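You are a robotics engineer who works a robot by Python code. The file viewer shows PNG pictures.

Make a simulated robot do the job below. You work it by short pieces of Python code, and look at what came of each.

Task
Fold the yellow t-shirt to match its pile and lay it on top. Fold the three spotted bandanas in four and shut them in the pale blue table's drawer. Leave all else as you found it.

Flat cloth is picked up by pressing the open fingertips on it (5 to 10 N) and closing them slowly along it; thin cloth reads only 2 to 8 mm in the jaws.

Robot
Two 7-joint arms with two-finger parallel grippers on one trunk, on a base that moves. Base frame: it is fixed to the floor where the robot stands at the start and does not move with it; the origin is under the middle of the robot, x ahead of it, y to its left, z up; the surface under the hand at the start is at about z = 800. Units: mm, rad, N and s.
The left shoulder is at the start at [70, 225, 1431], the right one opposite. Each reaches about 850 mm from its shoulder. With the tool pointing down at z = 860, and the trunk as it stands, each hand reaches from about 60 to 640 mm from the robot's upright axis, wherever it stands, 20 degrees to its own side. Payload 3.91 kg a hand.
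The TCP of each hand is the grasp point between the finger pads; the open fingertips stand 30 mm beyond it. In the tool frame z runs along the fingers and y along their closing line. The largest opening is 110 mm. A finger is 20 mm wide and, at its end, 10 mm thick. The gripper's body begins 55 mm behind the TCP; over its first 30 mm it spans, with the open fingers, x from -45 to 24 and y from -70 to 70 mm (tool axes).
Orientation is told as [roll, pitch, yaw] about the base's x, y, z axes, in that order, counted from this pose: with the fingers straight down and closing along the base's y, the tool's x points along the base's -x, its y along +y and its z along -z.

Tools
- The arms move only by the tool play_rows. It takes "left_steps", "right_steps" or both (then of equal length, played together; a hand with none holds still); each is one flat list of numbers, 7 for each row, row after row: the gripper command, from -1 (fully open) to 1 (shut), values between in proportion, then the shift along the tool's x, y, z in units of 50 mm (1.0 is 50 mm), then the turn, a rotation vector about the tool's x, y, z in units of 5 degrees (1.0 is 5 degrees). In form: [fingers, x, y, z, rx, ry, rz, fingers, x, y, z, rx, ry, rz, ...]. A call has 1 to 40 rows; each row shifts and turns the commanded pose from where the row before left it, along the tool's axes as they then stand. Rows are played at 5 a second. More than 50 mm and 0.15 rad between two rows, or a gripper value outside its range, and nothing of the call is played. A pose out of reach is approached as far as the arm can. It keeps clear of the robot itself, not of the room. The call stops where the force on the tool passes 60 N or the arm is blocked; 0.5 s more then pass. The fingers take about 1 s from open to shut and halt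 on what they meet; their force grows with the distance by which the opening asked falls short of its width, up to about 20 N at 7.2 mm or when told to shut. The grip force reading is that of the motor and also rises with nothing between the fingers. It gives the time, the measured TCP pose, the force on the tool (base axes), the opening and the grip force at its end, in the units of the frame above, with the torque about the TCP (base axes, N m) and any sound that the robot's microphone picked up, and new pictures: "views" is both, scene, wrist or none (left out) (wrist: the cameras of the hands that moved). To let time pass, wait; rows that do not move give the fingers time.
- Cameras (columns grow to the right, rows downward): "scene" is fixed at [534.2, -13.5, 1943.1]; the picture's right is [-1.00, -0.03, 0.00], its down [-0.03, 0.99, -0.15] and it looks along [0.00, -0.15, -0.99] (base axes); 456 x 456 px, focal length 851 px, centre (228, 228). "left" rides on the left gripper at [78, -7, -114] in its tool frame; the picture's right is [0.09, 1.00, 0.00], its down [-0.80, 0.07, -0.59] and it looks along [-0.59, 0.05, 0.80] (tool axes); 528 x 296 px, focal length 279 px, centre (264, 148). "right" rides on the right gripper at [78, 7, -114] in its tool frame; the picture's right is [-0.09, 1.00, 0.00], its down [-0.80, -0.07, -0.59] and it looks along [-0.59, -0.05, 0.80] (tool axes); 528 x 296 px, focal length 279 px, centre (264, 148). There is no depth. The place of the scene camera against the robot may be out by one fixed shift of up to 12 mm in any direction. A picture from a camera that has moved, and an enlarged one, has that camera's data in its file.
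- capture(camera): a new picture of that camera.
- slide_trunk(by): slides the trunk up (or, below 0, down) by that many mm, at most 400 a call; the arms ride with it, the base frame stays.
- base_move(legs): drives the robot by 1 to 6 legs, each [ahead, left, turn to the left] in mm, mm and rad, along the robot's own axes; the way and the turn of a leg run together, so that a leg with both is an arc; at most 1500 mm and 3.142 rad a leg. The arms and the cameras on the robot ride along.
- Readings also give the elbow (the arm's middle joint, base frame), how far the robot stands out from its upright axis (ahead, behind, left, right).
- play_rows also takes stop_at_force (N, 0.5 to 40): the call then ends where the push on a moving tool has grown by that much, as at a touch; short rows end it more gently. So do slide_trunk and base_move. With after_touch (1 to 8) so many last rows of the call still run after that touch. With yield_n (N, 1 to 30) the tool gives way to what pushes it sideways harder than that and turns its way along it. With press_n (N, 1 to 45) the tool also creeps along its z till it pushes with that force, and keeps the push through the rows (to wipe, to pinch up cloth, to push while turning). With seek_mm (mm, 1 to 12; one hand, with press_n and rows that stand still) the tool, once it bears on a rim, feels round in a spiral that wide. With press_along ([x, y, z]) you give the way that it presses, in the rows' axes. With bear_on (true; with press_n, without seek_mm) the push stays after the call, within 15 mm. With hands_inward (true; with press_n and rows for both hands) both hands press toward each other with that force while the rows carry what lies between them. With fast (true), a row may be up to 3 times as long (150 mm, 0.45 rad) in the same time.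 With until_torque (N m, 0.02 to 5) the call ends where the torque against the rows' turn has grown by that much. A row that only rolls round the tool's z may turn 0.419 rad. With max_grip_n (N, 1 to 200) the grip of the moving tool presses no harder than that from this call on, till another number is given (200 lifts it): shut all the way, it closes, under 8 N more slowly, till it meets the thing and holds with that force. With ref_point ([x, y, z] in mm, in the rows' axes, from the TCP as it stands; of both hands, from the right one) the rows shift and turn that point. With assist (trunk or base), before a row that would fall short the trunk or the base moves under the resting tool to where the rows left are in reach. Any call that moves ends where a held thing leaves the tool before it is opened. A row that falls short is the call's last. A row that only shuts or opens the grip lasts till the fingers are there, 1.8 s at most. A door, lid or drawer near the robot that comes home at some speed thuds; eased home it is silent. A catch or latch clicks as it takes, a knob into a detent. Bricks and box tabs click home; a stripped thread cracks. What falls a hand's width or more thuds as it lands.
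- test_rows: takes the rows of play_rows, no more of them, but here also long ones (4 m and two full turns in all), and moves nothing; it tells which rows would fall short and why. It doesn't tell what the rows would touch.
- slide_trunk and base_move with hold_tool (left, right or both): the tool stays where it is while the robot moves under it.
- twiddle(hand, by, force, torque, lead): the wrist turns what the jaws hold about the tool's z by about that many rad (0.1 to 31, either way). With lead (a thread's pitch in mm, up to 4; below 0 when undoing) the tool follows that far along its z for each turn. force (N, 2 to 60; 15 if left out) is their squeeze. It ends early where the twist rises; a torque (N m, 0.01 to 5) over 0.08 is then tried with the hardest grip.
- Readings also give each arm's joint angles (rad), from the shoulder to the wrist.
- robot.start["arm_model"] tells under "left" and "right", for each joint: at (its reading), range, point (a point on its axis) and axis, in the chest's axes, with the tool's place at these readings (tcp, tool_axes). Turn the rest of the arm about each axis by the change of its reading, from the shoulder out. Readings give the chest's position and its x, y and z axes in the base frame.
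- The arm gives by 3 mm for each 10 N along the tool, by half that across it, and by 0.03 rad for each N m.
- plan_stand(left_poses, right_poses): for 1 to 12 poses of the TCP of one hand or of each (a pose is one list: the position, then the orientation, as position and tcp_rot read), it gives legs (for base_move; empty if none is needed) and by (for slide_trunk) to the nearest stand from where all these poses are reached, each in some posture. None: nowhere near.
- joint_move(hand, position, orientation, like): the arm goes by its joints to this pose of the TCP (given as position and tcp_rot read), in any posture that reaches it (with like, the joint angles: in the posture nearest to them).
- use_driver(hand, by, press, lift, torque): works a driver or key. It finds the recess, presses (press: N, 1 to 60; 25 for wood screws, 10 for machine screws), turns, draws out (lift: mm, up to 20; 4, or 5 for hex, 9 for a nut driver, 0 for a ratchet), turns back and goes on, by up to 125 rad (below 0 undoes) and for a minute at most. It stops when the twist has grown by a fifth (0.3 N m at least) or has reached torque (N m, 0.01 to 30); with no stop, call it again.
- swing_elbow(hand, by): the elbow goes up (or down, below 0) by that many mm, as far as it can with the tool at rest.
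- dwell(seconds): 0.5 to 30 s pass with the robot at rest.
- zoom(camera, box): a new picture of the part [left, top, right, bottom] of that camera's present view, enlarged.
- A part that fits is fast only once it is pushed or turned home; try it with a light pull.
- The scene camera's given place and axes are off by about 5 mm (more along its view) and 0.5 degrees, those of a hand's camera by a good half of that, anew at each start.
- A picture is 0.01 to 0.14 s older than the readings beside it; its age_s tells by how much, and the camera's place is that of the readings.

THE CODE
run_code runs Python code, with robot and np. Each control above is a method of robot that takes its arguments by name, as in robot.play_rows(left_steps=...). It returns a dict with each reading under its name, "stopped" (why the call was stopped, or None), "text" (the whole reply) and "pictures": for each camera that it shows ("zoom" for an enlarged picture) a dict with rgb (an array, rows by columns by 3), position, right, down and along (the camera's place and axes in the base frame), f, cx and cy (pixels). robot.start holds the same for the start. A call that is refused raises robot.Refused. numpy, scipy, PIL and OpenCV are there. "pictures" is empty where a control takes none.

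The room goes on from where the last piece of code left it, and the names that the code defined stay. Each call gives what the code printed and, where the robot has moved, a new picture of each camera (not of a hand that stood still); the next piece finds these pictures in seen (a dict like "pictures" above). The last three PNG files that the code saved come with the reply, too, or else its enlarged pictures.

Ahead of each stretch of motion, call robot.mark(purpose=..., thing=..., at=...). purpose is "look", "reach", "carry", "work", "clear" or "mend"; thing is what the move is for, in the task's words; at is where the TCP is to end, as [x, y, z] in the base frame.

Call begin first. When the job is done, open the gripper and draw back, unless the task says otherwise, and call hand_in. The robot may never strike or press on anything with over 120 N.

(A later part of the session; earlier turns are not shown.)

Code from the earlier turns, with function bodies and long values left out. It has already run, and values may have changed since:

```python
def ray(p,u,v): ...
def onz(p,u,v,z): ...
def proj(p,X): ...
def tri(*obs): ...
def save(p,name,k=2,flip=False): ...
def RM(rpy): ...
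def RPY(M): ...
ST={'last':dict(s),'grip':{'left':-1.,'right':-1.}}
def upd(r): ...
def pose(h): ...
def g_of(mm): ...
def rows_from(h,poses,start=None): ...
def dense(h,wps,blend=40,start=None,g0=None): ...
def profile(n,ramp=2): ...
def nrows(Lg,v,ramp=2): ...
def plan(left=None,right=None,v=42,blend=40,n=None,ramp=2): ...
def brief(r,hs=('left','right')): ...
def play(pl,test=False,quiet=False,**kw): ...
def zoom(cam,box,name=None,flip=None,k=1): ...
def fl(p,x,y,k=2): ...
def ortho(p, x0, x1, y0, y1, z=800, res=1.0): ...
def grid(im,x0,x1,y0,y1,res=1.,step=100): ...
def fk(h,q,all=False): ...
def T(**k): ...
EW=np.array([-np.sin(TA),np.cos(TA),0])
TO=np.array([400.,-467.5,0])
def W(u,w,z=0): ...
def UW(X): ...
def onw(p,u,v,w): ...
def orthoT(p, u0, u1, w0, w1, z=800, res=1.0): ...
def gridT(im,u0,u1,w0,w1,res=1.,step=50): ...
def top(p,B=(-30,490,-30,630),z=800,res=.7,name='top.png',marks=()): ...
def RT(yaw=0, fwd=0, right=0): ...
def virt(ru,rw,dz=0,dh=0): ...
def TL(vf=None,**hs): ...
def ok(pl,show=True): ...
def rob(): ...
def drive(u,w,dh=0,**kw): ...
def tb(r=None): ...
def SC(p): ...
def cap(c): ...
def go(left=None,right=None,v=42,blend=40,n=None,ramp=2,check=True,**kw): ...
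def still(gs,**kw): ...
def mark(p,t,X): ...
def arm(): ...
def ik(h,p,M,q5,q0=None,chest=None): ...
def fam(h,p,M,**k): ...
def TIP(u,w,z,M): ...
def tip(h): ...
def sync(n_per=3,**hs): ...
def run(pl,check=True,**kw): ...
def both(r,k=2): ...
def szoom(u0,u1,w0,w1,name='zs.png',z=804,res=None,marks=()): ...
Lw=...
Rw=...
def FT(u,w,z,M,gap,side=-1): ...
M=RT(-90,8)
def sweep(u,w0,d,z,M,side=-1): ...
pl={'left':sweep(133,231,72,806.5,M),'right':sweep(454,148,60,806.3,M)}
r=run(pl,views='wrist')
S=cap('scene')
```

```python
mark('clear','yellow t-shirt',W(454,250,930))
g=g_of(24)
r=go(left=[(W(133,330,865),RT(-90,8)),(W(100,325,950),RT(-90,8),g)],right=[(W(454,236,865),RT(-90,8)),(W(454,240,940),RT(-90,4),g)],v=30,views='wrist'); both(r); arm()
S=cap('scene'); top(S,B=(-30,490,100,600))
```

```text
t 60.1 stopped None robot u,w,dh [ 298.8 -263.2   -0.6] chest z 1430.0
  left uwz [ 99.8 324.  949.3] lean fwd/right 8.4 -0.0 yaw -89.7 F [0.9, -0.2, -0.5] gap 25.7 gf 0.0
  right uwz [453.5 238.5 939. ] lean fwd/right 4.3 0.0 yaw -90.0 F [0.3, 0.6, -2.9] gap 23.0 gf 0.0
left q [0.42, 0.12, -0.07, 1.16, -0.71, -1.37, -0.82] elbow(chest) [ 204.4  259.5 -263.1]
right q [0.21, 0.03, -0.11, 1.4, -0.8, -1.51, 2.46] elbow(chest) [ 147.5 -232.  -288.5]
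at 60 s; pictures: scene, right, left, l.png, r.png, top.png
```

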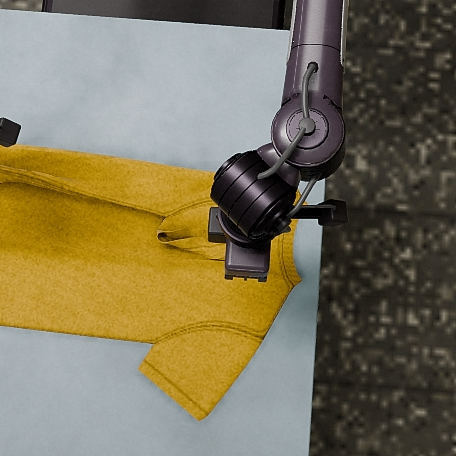

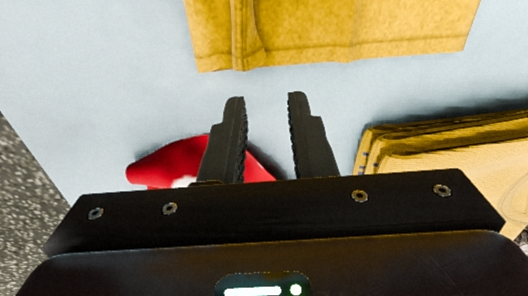

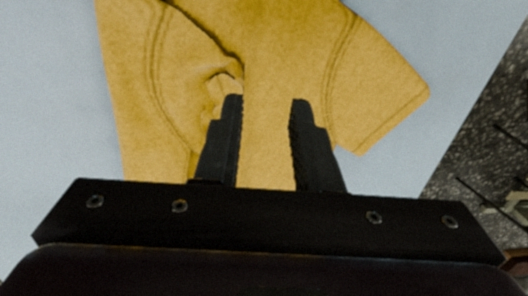

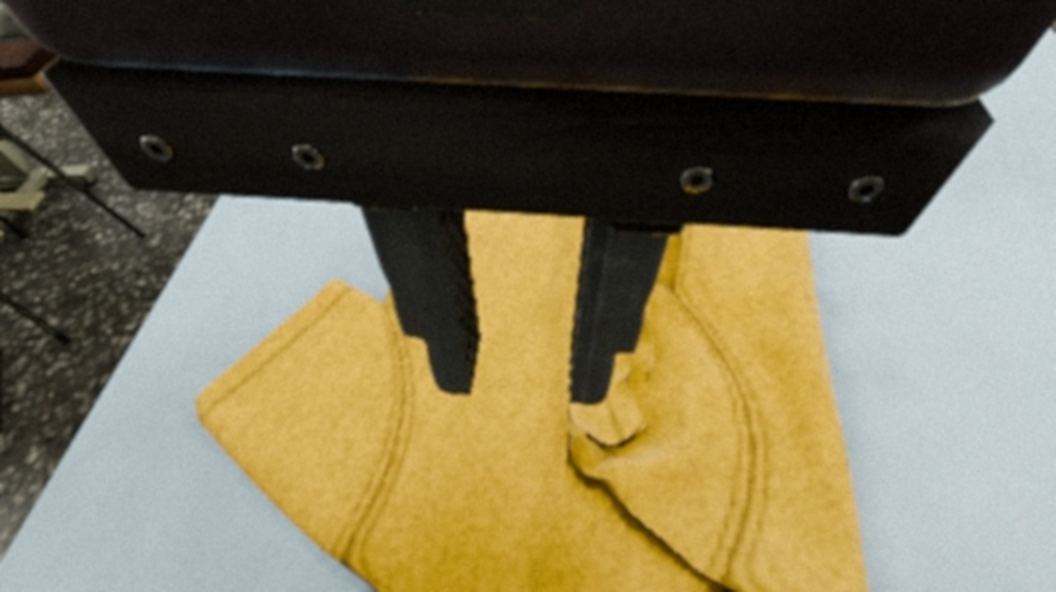

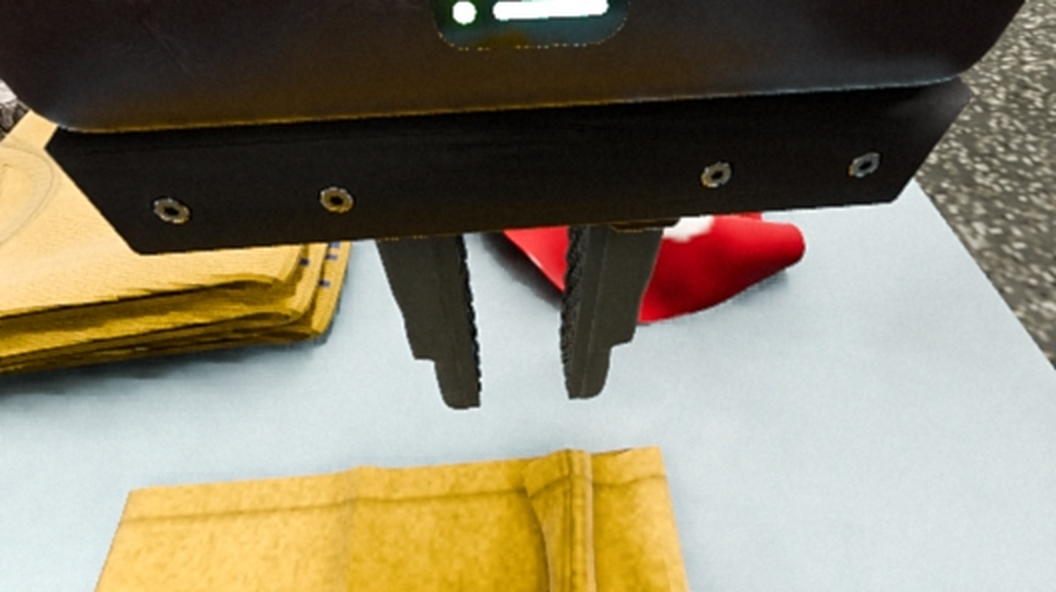

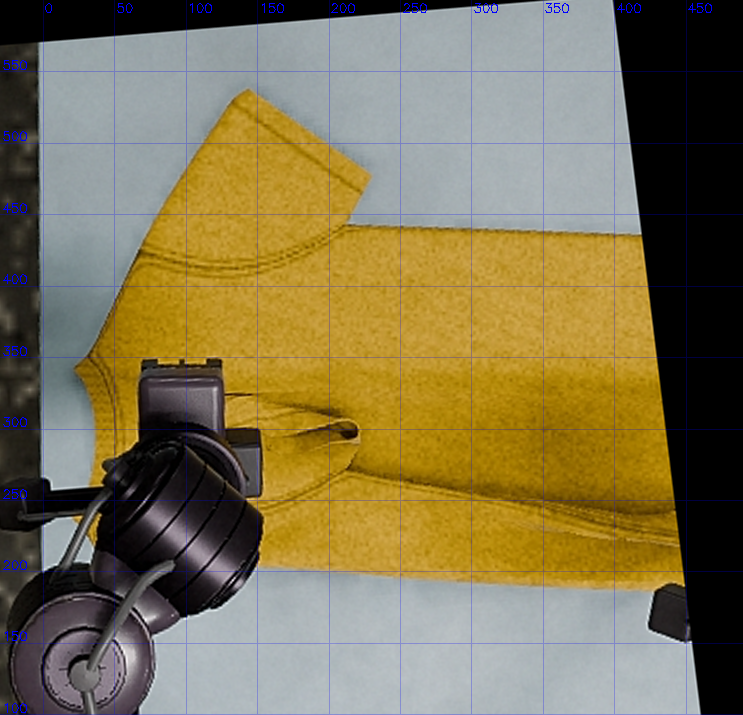

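```python
zl=zoom('left',[150,20,290,150],'zl.png',k=2); zr=zoom('right',[180,0,300,85],'zr.png',k=2)
zz=szoom(120,460,160,380,'zs.png')
```

```text
at 60 s; pictures: zl.png, zr.png, zs.png
```

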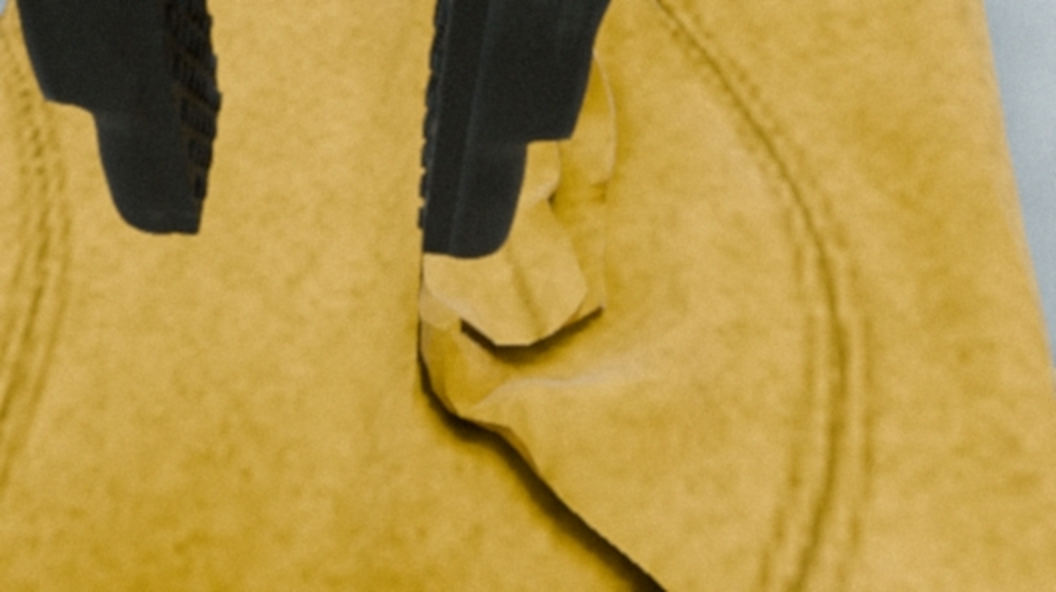

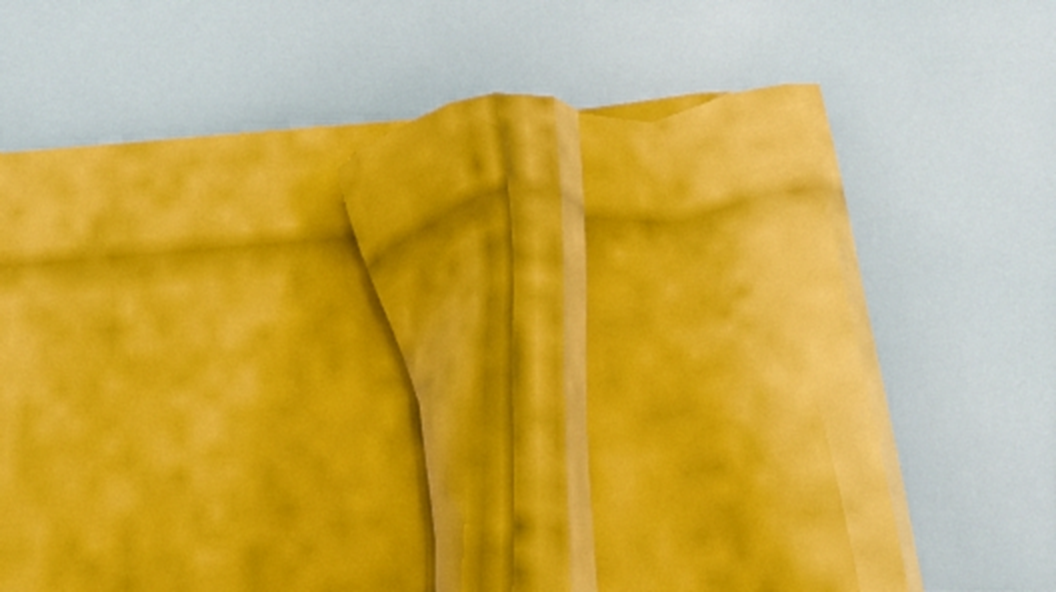

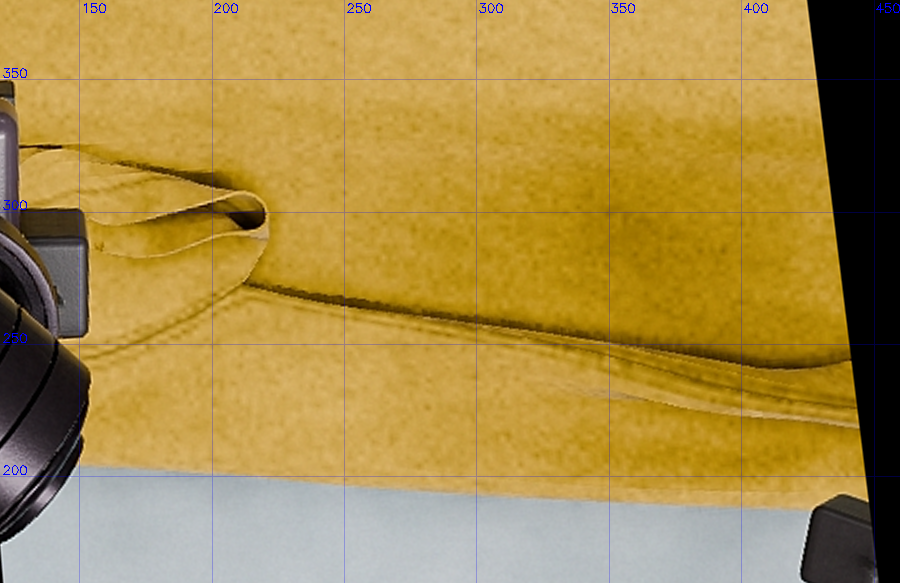

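```python
M=RT(-90,10)
mark('mend','curled sleeve tip of the yellow t-shirt',W(150,345,845))
r=go(left=[FT(150,266,850,M,50),FT(150,268,810,M,50),FT(150,312,811,M,50)],v=18,blend=12,views='wrist'); both(r); arm()
S=cap('scene'); top(S,B=(-30,490,100,600))
```

```text
t 63.0 stopped None robot u,w,dh [ 298.8 -263.2   -0.6] chest z 1430.7
  left uwz [151.  336.3 845.6] lean fwd/right 9.9 -0.3 yaw -90.1 F [0.4, -0.4, 0.7] gap 49.7 gf 0.0
  right uwz [454.  238.4 939.1] lean fwd/right 4.3 0.0 yaw -90.0 F [0.0, 0.1, -2.7] gap 23.0 gf 0.1
left q [0.57, 0.08, -0.39, 0.67, -0.38, -0.98, -0.9] elbow(chest) [ 243.4  240.3 -240.7]
right q [0.21, 0.03, -0.11, 1.4, -0.8, -1.51, 2.46] elbow(chest) [ 147.2 -231.7 -288.1]
at 63 s; pictures: scene, left, l.png, top.png
```

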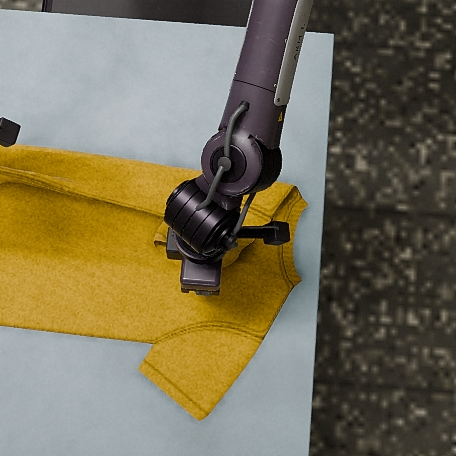

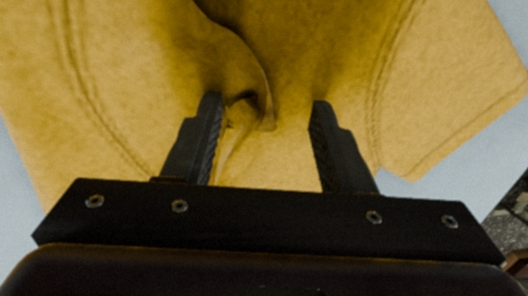

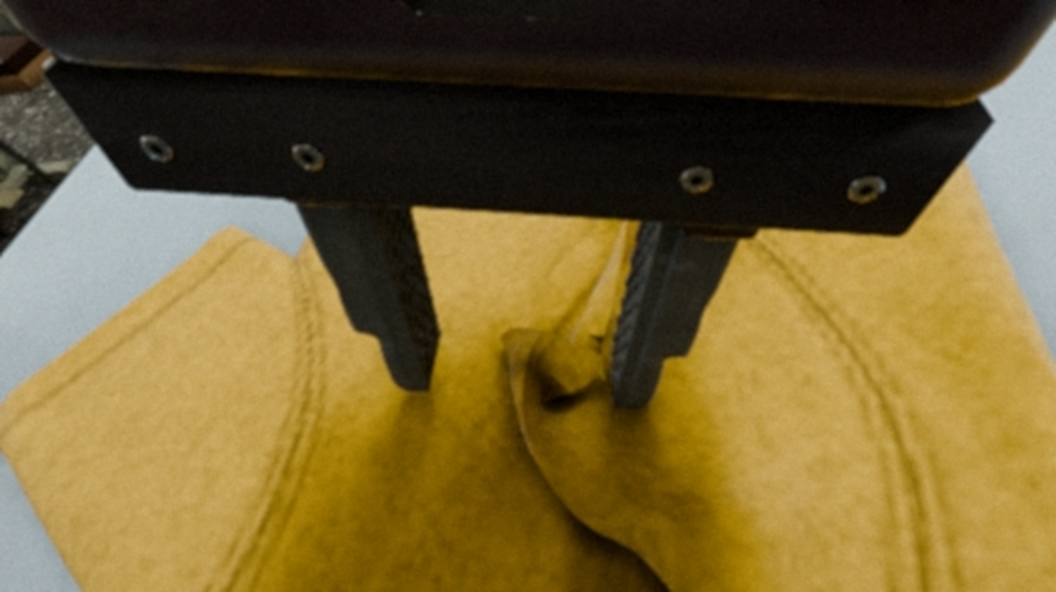

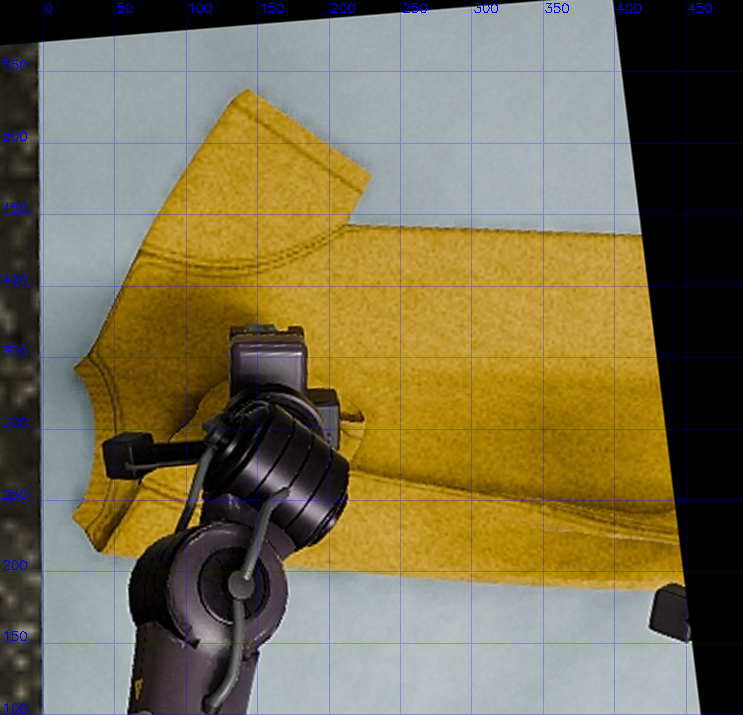

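```python
mark('mend','curled sleeve tip of the yellow t-shirt',W(150,385,850))
r=go(left=[FT(150,345,810,RT(-90,16),44),FT(150,372,811,RT(-90,22),40),TIP(110,385,905,RT(-90,15))+(g_of(26),)],v=22,blend=12,views='wrist'); both(r); arm()
S=cap('scene'); top(S,B=(-30,490,100,600))
```

```text
t 65.4 stopped None robot u,w,dh [ 298.8 -263.2   -0.6] chest z 1430.7
  left uwz [108.1 377.6 934.5] lean fwd/right 15.1 0.3 yaw -90.1 F [2.1, -0.7, -0.5] gap 25.7 gf 0.1
  right uwz [454.  238.6 939.3] lean fwd/right 4.3 0.0 yaw -90.0 F [0.2, 0.2, -2.9] gap 23.0 gf 0.1
left q [0.56, 0.17, -0.26, 0.93, -0.55, -1.12, -0.85] elbow(chest) [ 239.6  269.8 -239.7]
right q [0.21, 0.03, -0.11, 1.4, -0.8, -1.51, 2.46] elbow(chest) [ 147.4 -232.  -288.2]
at 65 s; pictures: scene, left, l.png, top.png
```

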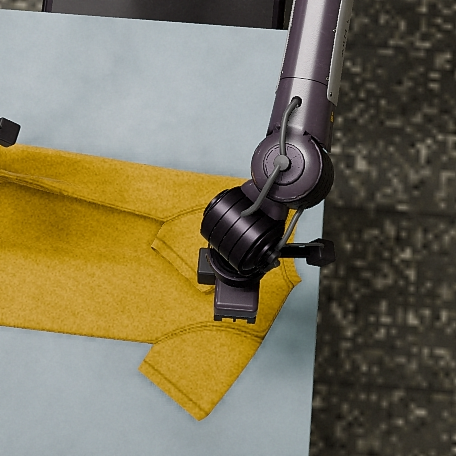

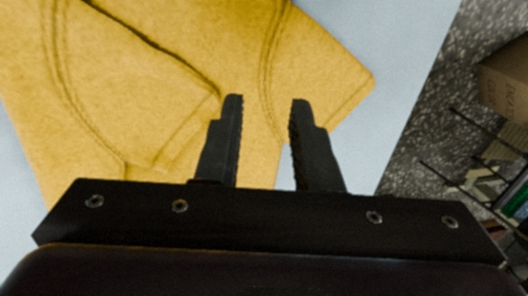

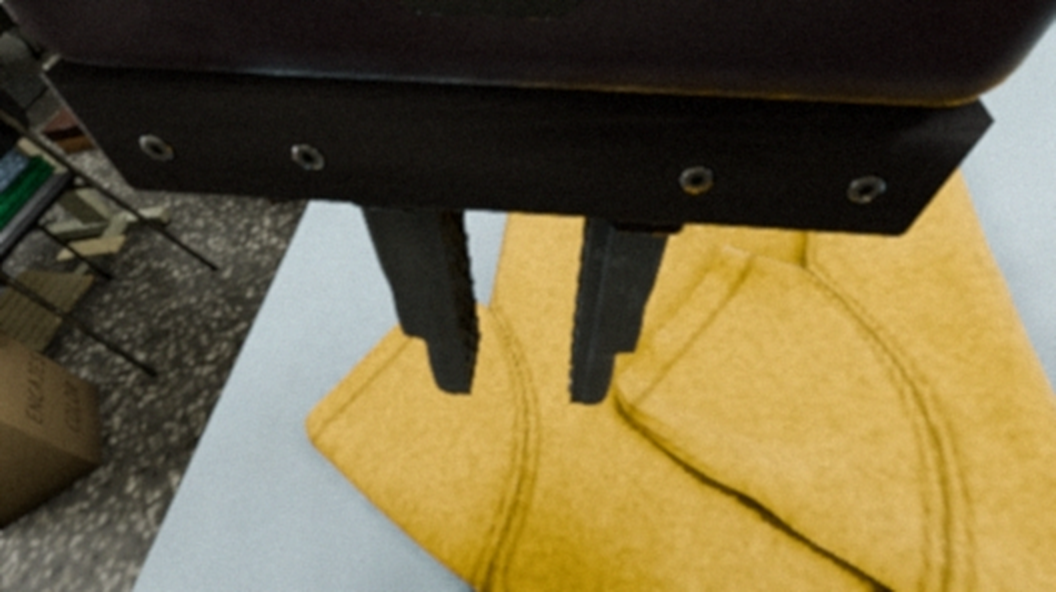

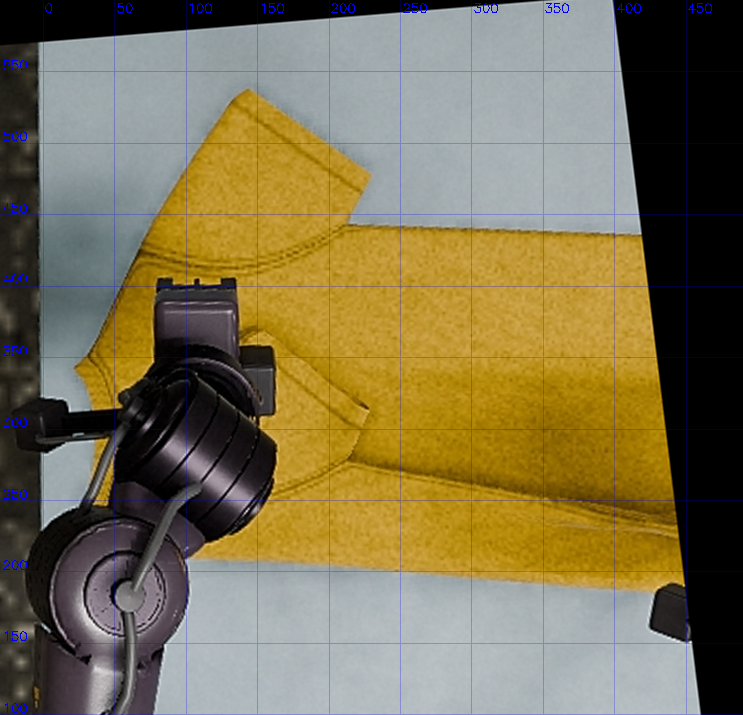

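```python
mark('reach','yellow t-shirt',W(510,425,940))
r=drive(358,-78); arm()
A={c:cap(c) for c in ('left','right','scene')}
top(A['left'],B=(100,350,330,620),z=802,res=.4,name='l.png'); top(A['right'],B=(430,720,300,620),z=802,res=.4,name='r.png')
```

```text
t 67.9 stopped None robot u,w,dh [365.1 -75.4  -0. ] chest z 1430.6
  left uwz [164.8 560.7 934.2] lean fwd/right 15.1 0.0 yaw -89.7 F [1.2, -1.3, 1.2] gap 25.7 gf 0.2
  right uwz [511.5 424.  939.2] lean fwd/right 4.3 -0.0 yaw -89.6 F [0.1, 0.7, -1.0] gap 23.0 gf 0.0
left q [0.56, 0.17, -0.26, 0.93, -0.55, -1.12, -0.85] elbow(chest) [ 239.   270.1 -239.5]
right q [0.21, 0.03, -0.11, 1.4, -0.8, -1.51, 2.46] elbow(chest) [ 146.3 -231.9 -287.9]
at 68 s; pictures: scene, right, left, l.png, r.png
```

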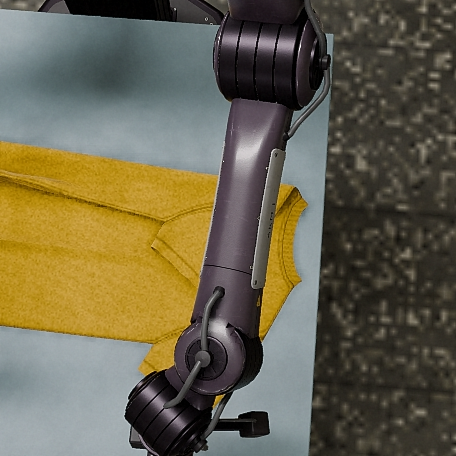

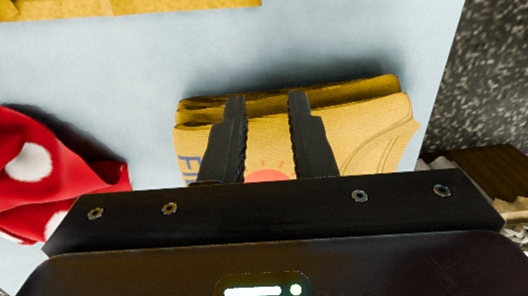

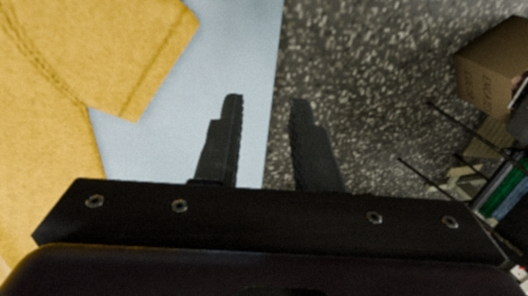

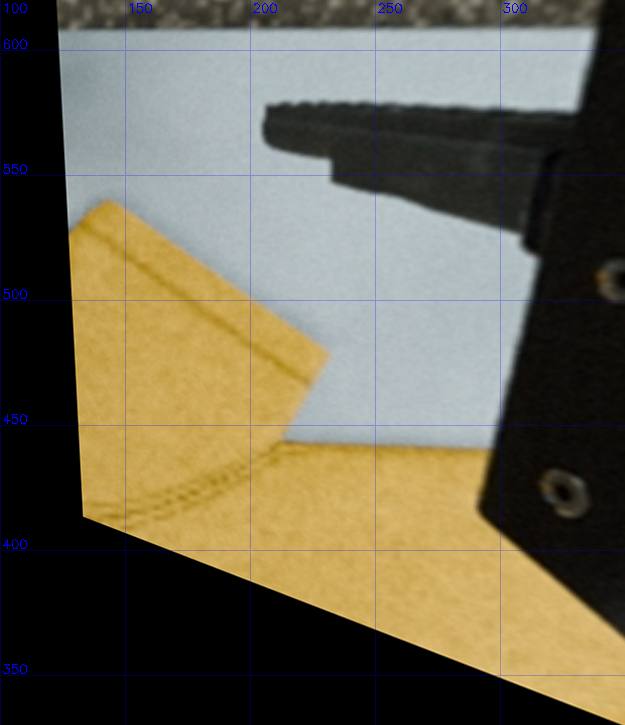

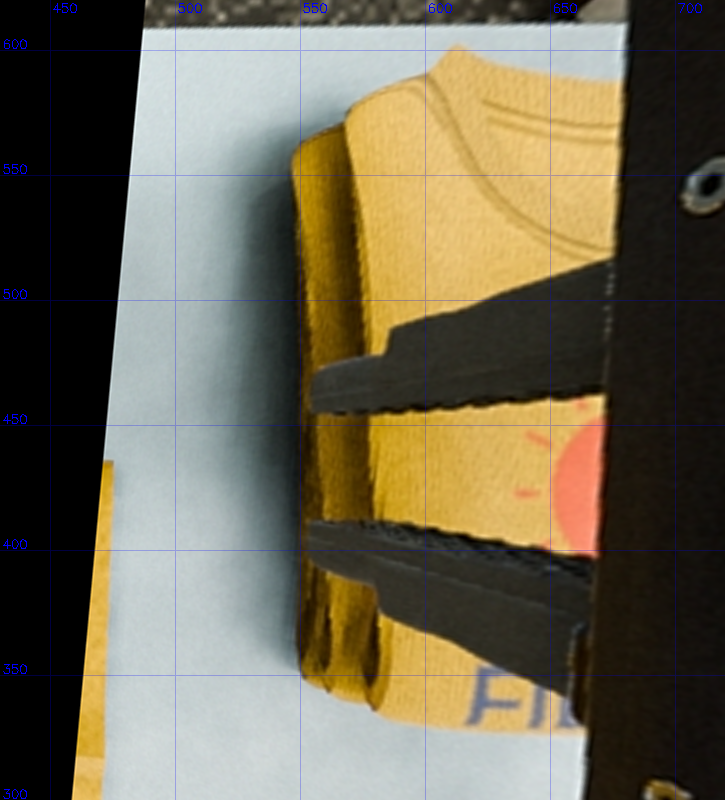

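```python
ru,rw,_=rob(); vf=virt(ru,rw,-55)
okk=TL(vf,left=[(W(164,560,880),RT(-90,15)),(W(146,520,842),RT(-90)),(W(146,520,829),RT(-90)),TIP(146,380,930,RT(-90,8)),TIP(140,240,808,RT(-90,0))],
      right=[(W(511,424,885),RT(-90,4)),(W(462,419,842),RT(-90)),(W(462,419,829),RT(-90)),TIP(462,360,850,RT(-90,8)),TIP(458,300,808,RT(-90,0))])
if okk:
    mark('reach','yellow t-shirt',W(462,419,832))
    r=upd(robot.slide_trunk(by=-55))
    r=go(left=[(W(146,520,840),RT(-90),g_of(26))],right=[(W(470,420,865),RT(-90,1)),(W(462,419,840),RT(-90),g_of(24))],v=22,views='wrist'); arm(); both(r)
```

```text
every row is in reach
t 71.4 stopped None robot u,w,dh [365.1 -75.4  -0. ] chest z 1376.3
  left uwz [146.3 520.  840.1] lean fwd/right -0.1 -0.0 yaw -90.1 F [0.8, 0.4, 0.5] gap 25.7 gf 0.0
  right uwz [462.3 419.2 839.9] lean fwd/right -0.1 0.0 yaw -89.9 F [0.3, 1.8, 0.8] gap 23.0 gf 0.2
left q [0.65, 0.13, -0.16, 0.66, -0.64, -1.24, -0.9] elbow(chest) [ 261.1  258.8 -224. ]
right q [0.29, 0.01, -0.27, 1.18, -0.65, -1.43, 2.47] elbow(chest) [ 170.3 -223.  -280.7]
at 71 s; pictures: scene, right, left, l.png, r.png
```

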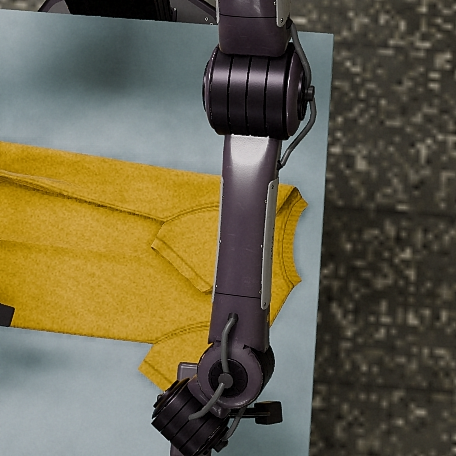

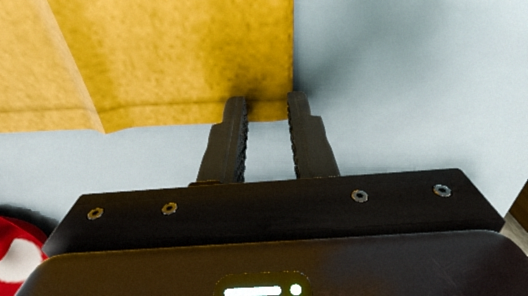

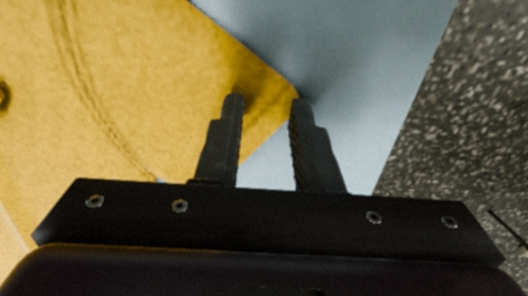

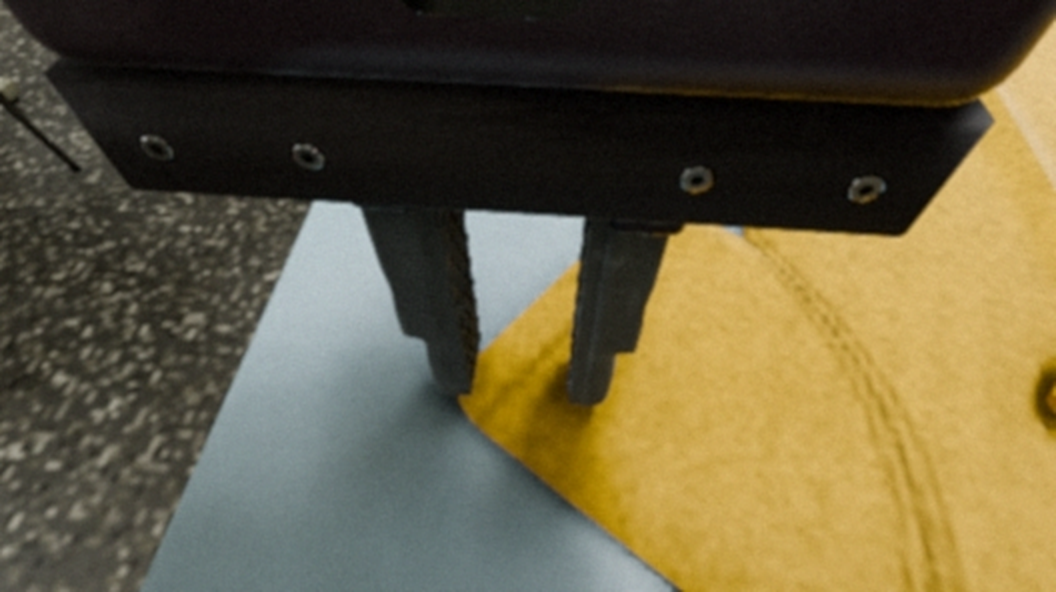

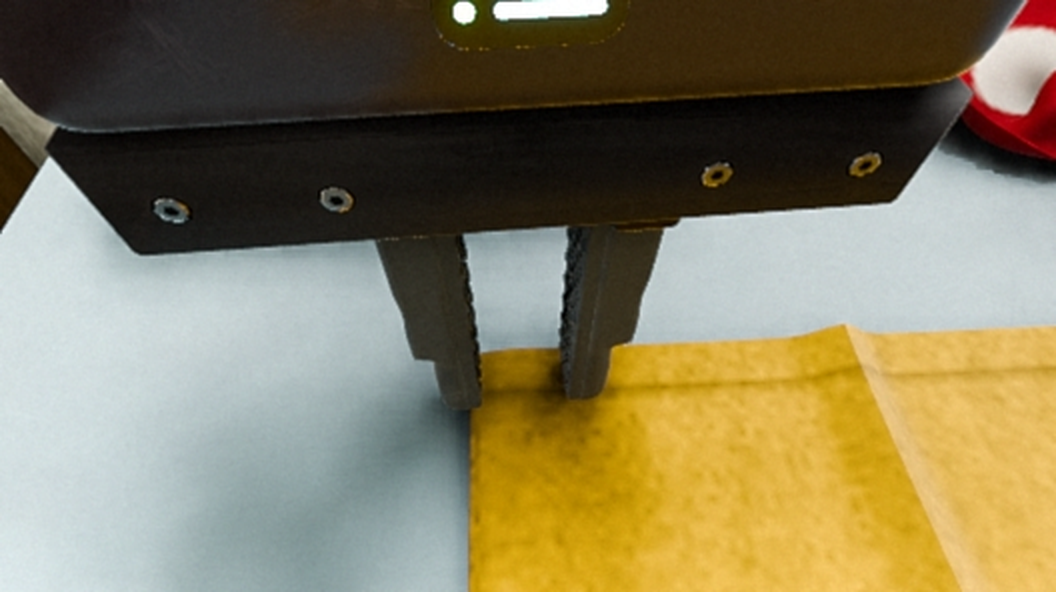

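```python
def pinch(gaps,n_wait=6,force=7,**kw):
    seqs={}; m=max(int(np.ceil((g-11)/6.)) for g in gaps.values())
    for h,g in gaps.items():
        k=int(np.ceil((g-11)/6.)); steps=[g_of(x) for x in np.linspace(g,11,k+1)[1:]]
        seqs[h]=[ST['grip'][h]]*(n_wait+m-k)+steps+[1,1]
    r=still(seqs,press_n=force,views='wrist',**kw); arm(); both(r); return r
r=pinch({'left':26,'right':24})
S=cap('scene'); top(S,B=(-30,490,100,600))
```

```text
t 79.4 stopped None robot u,w,dh [365.1 -75.4  -0. ] chest z 1376.3
  left uwz [145.9 520.3 832.6] lean fwd/right 0.2 0.1 yaw -90.0 F [0.8, -0.5, 7.0] gap 0.5 gf 2.1
  right uwz [462.3 419.4 832.6] lean fwd/right 0.2 -0.0 yaw -89.8 F [-0.3, 0.1, 6.8] gap 0.0 gf 15.6
left q [0.67, 0.12, -0.18, 0.61, -0.6, -1.19, -0.93] elbow(chest) [ 268.1  258.3 -220.5]
right q [0.3, 0.02, -0.3, 1.15, -0.63, -1.39, 2.46] elbow(chest) [ 175.3 -225.7 -279.9]
at 79 s; pictures: scene, right, left, l.png, r.png, top.png
```

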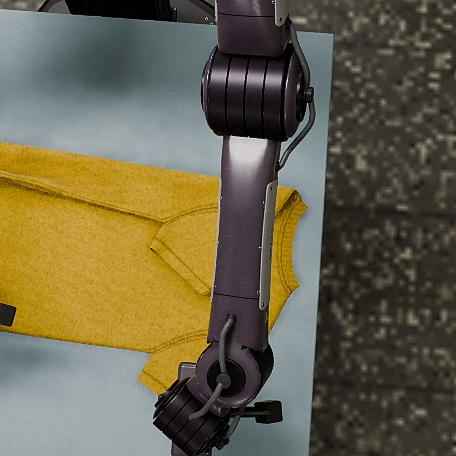

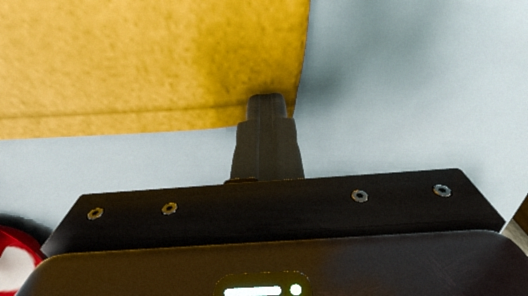

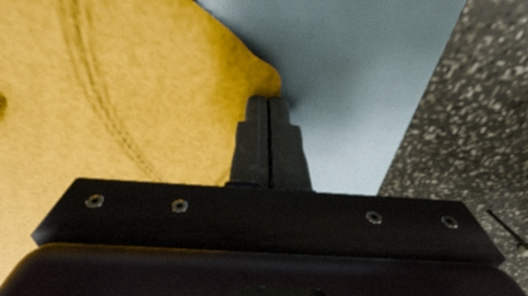

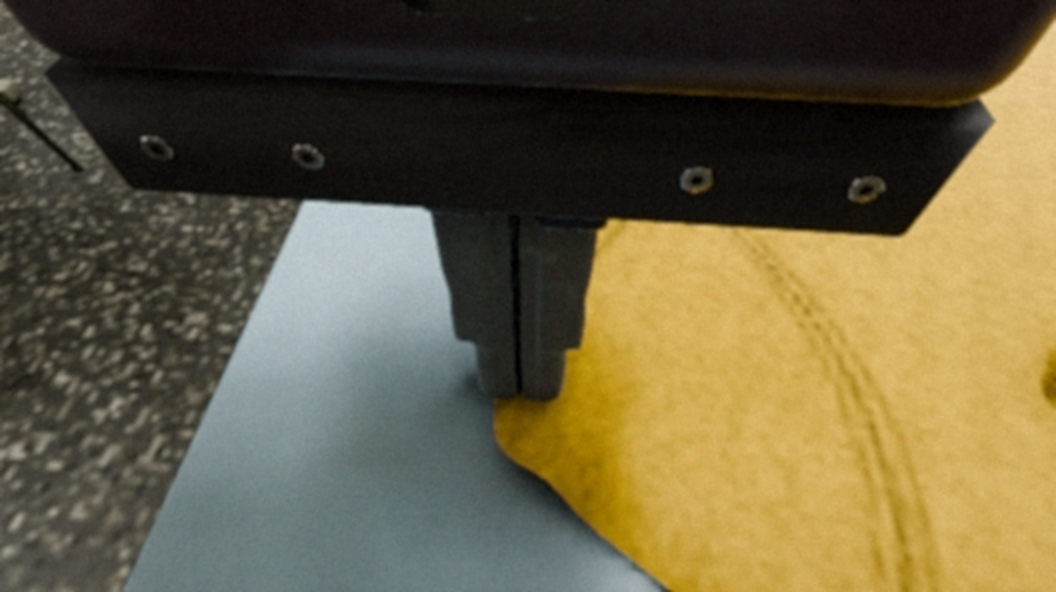

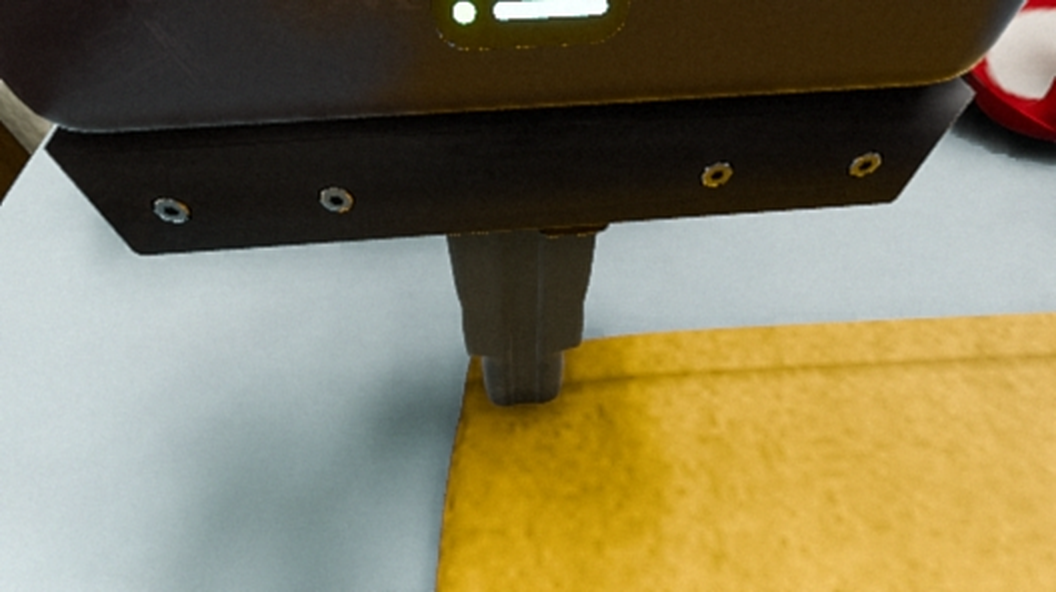

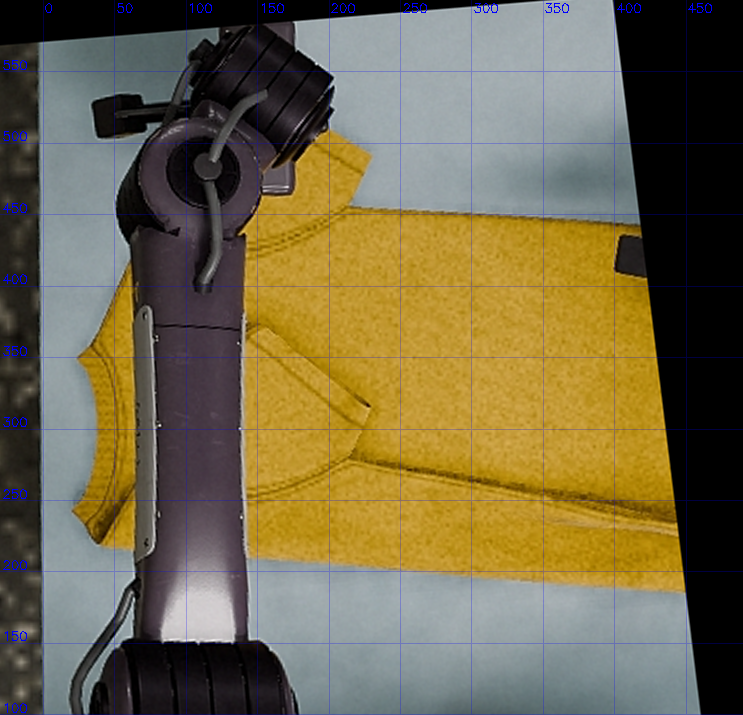

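```python
tb()
zl=zoom('left',[200,30,340,140],'zl.png',k=2); zr=zoom('right',[200,50,340,150],'zr.png',k=2)
top(zl,B=(110,190,480,560),z=802,res=.12,name='l.png')
print(UW(onz(*fl(cap('right'),468,362),802)),UW(onz(*fl(cap('right'),437,590),802)))
```

```text
t 79.4 stopped None robot u,w,dh [365.1 -75.4  -0. ] chest z 1376.3
  left uwz [145.9 520.3 832.6] lean fwd/right 0.2 0.1 yaw -90.0 F [0.8, -0.5, 7.0] gap 0.5 gf 2.1
  right uwz [462.3 419.4 832.6] lean fwd/right 0.2 -0.0 yaw -89.8 F [-0.3, 0.1, 6.8] gap 0.0 gf 15.6
[468.5 437.3 802. ] [408.2 445.7 802. ]
at 79 s; pictures: zl.png, zr.png, l.png
```

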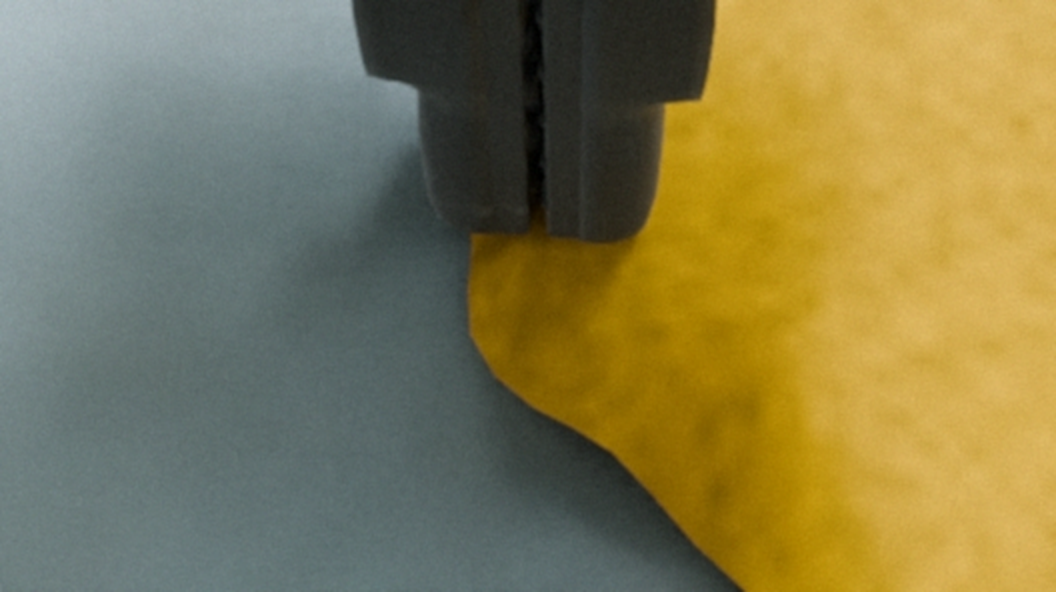

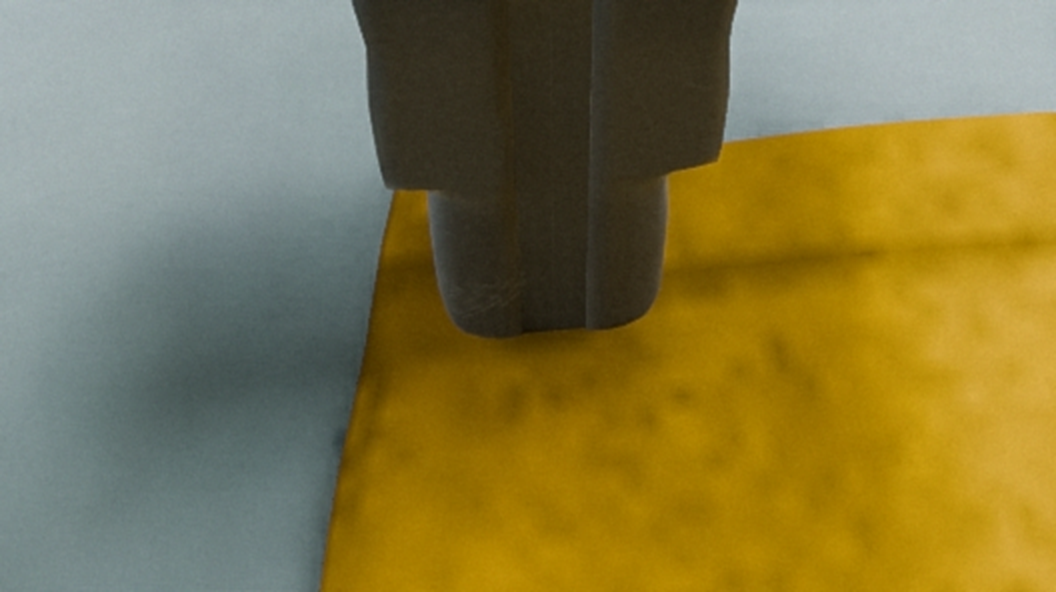

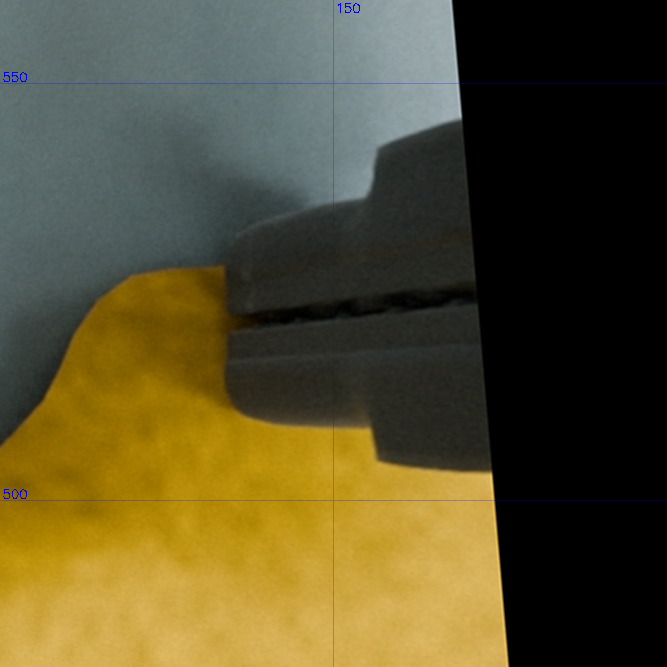

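```python
mark('mend','grip on the far side of the yellow t-shirt',W(463,410,843))
g=g_of(40)
pl={'left':[(W(146,520,838),RT(-90),1),(W(146,519,845),RT(-90),g_of(12)),(W(147,516,846),RT(-90),g_of(30)),(W(147,514,845),RT(-90),g),(W(147,514,843),RT(-90),g)],
    'right':[(W(462,419,838),RT(-90),1),(W(462,418,845),RT(-90),g_of(12)),(W(463,413,846),RT(-90),g_of(30)),(W(463,410,845),RT(-90),g),(W(463,410,843),RT(-90),g)]}
r=run(pl,views='wrist')
def htop(h,du=(-50,90),dw=70,z=802,name=None,res=.2,marks=()):
    t=tip(h); gap=ST['last'][h+'_finger_gap']; p,M=pose(h); y=UW(TO+M[:,1])[:2]
    mk=[t[:2]+y*gap/2,t[:2]-y*gap/2]+list(marks)
    top(cap(h),B=(int(t[0])+du[0],int(t[0])+du[1],int(t[1])-dw,int(t[1])+dw),z=z,res=res,name=name or h[0]+'.png',marks=mk)
htop('left'); htop('right')
```

```text
t 80.8 stopped None robot u,w,dh [365.1 -75.4  -0. ] chest z 1376.3
  left uwz [146.7 513.7 840. ] lean fwd/right -0.5 -0.2 yaw -90.0 F [0.6, 1.1, 0.7] gap 40.1 gf 0.0
  right uwz [462.3 410.2 839. ] lean fwd/right -0.4 0.1 yaw -90.2 F [1.0, 1.1, -0.7] gap 39.6 gf 0.0
left q [0.63, 0.13, -0.16, 0.7, -0.65, -1.25, -0.88] elbow(chest) [ 256.3  259.5 -228.1]
right q [0.26, 0.01, -0.27, 1.21, -0.64, -1.44, 2.47] elbow(chest) [ 161.5 -223.6 -283.8]
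at 81 s; pictures: scene, right, left, l.png, r.png
```

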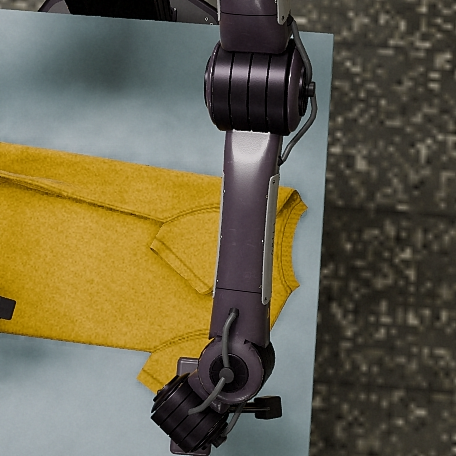

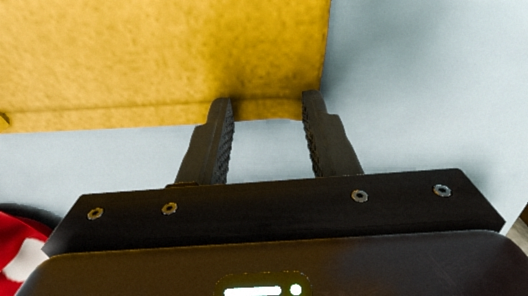

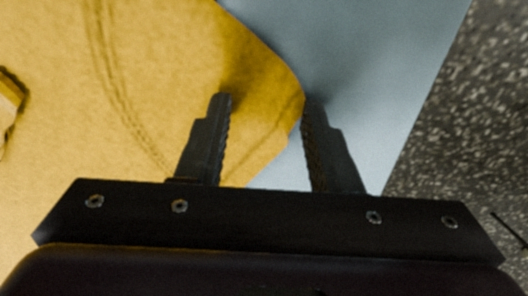

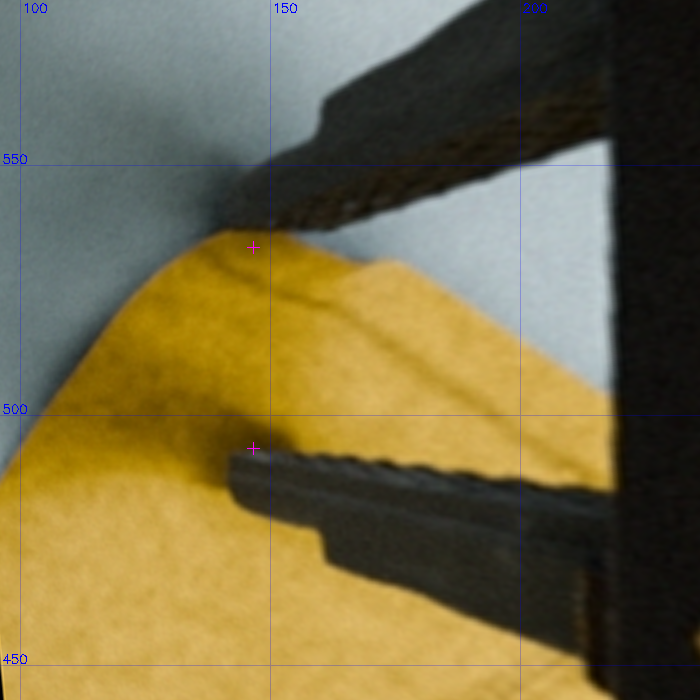

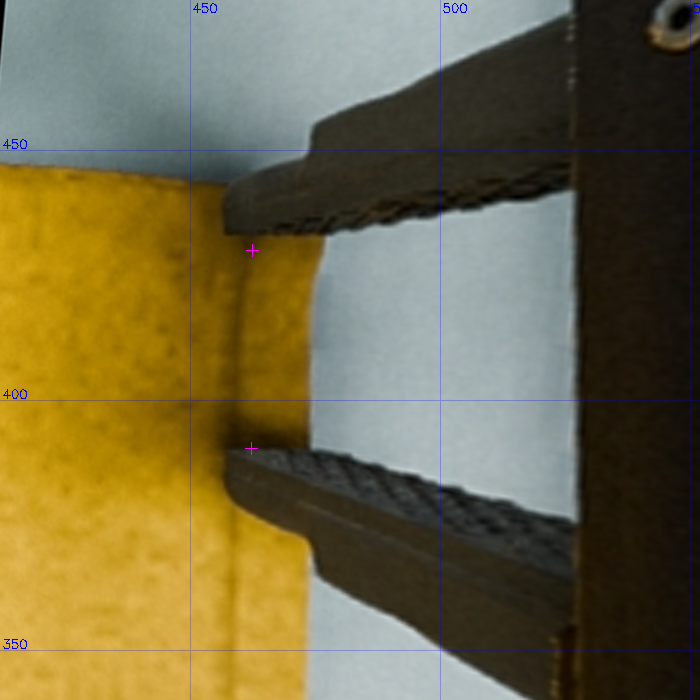

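```python
mark('mend','grip on the far side of the yellow t-shirt',W(145,506,833))
r=run({'left':[(W(145.5,509,839),RT(-90),g),(W(145,506,838),RT(-90),g)]})
r=pinch({'left':40,'right':40},n_wait=5)
S=cap('scene'); top(S,B=(-30,490,100,600))
```

```text
t 81.5 stopped None robot u,w,dh [365.1 -75.4  -0. ] chest z 1376.3
  left uwz [145.1 505.5 837.8] lean fwd/right 0.0 -0.2 yaw -90.0 F [1.5, 2.1, 1.0] gap 40.1 gf 0.1
  right uwz [462.5 410.  839. ] lean fwd/right -0.4 0.2 yaw -90.2 F [0.8, 0.8, -0.7] gap 39.6 gf 0.0
left q [0.58, 0.14, -0.15, 0.76, -0.68, -1.26, -0.86] elbow(chest) [ 246.4  262.8 -236.2]
right q [0.26, 0.01, -0.27, 1.21, -0.64, -1.44, 2.47] elbow(chest) [ 161.8 -223.7 -283.8]
t 90.9 stopped None robot u,w,dh [365.1 -75.4  -0. ] chest z 1376.3
  left uwz [145.8 506.7 832.6] lean fwd/right 0.4 0.1 yaw -89.9 F [1.4, 0.7, 6.9] gap 3.8 gf 20.2
  right uwz [462.7 410.4 832.7] lean fwd/right 0.2 0.0 yaw -90.3 F [-0.3, -0.6, 7.2] gap 4.3 gf 6.6
left q [0.6, 0.14, -0.17, 0.72, -0.65, -1.23, -0.88] elbow(chest) [ 250.9  262.3 -233.6]
right q [0.27, 0.02, -0.29, 1.19, -0.62, -1.41, 2.46] elbow(chest) [ 165.4 -226.2 -283.9]
at 91 s; pictures: scene, right, left, l.png, r.png, top.png
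```

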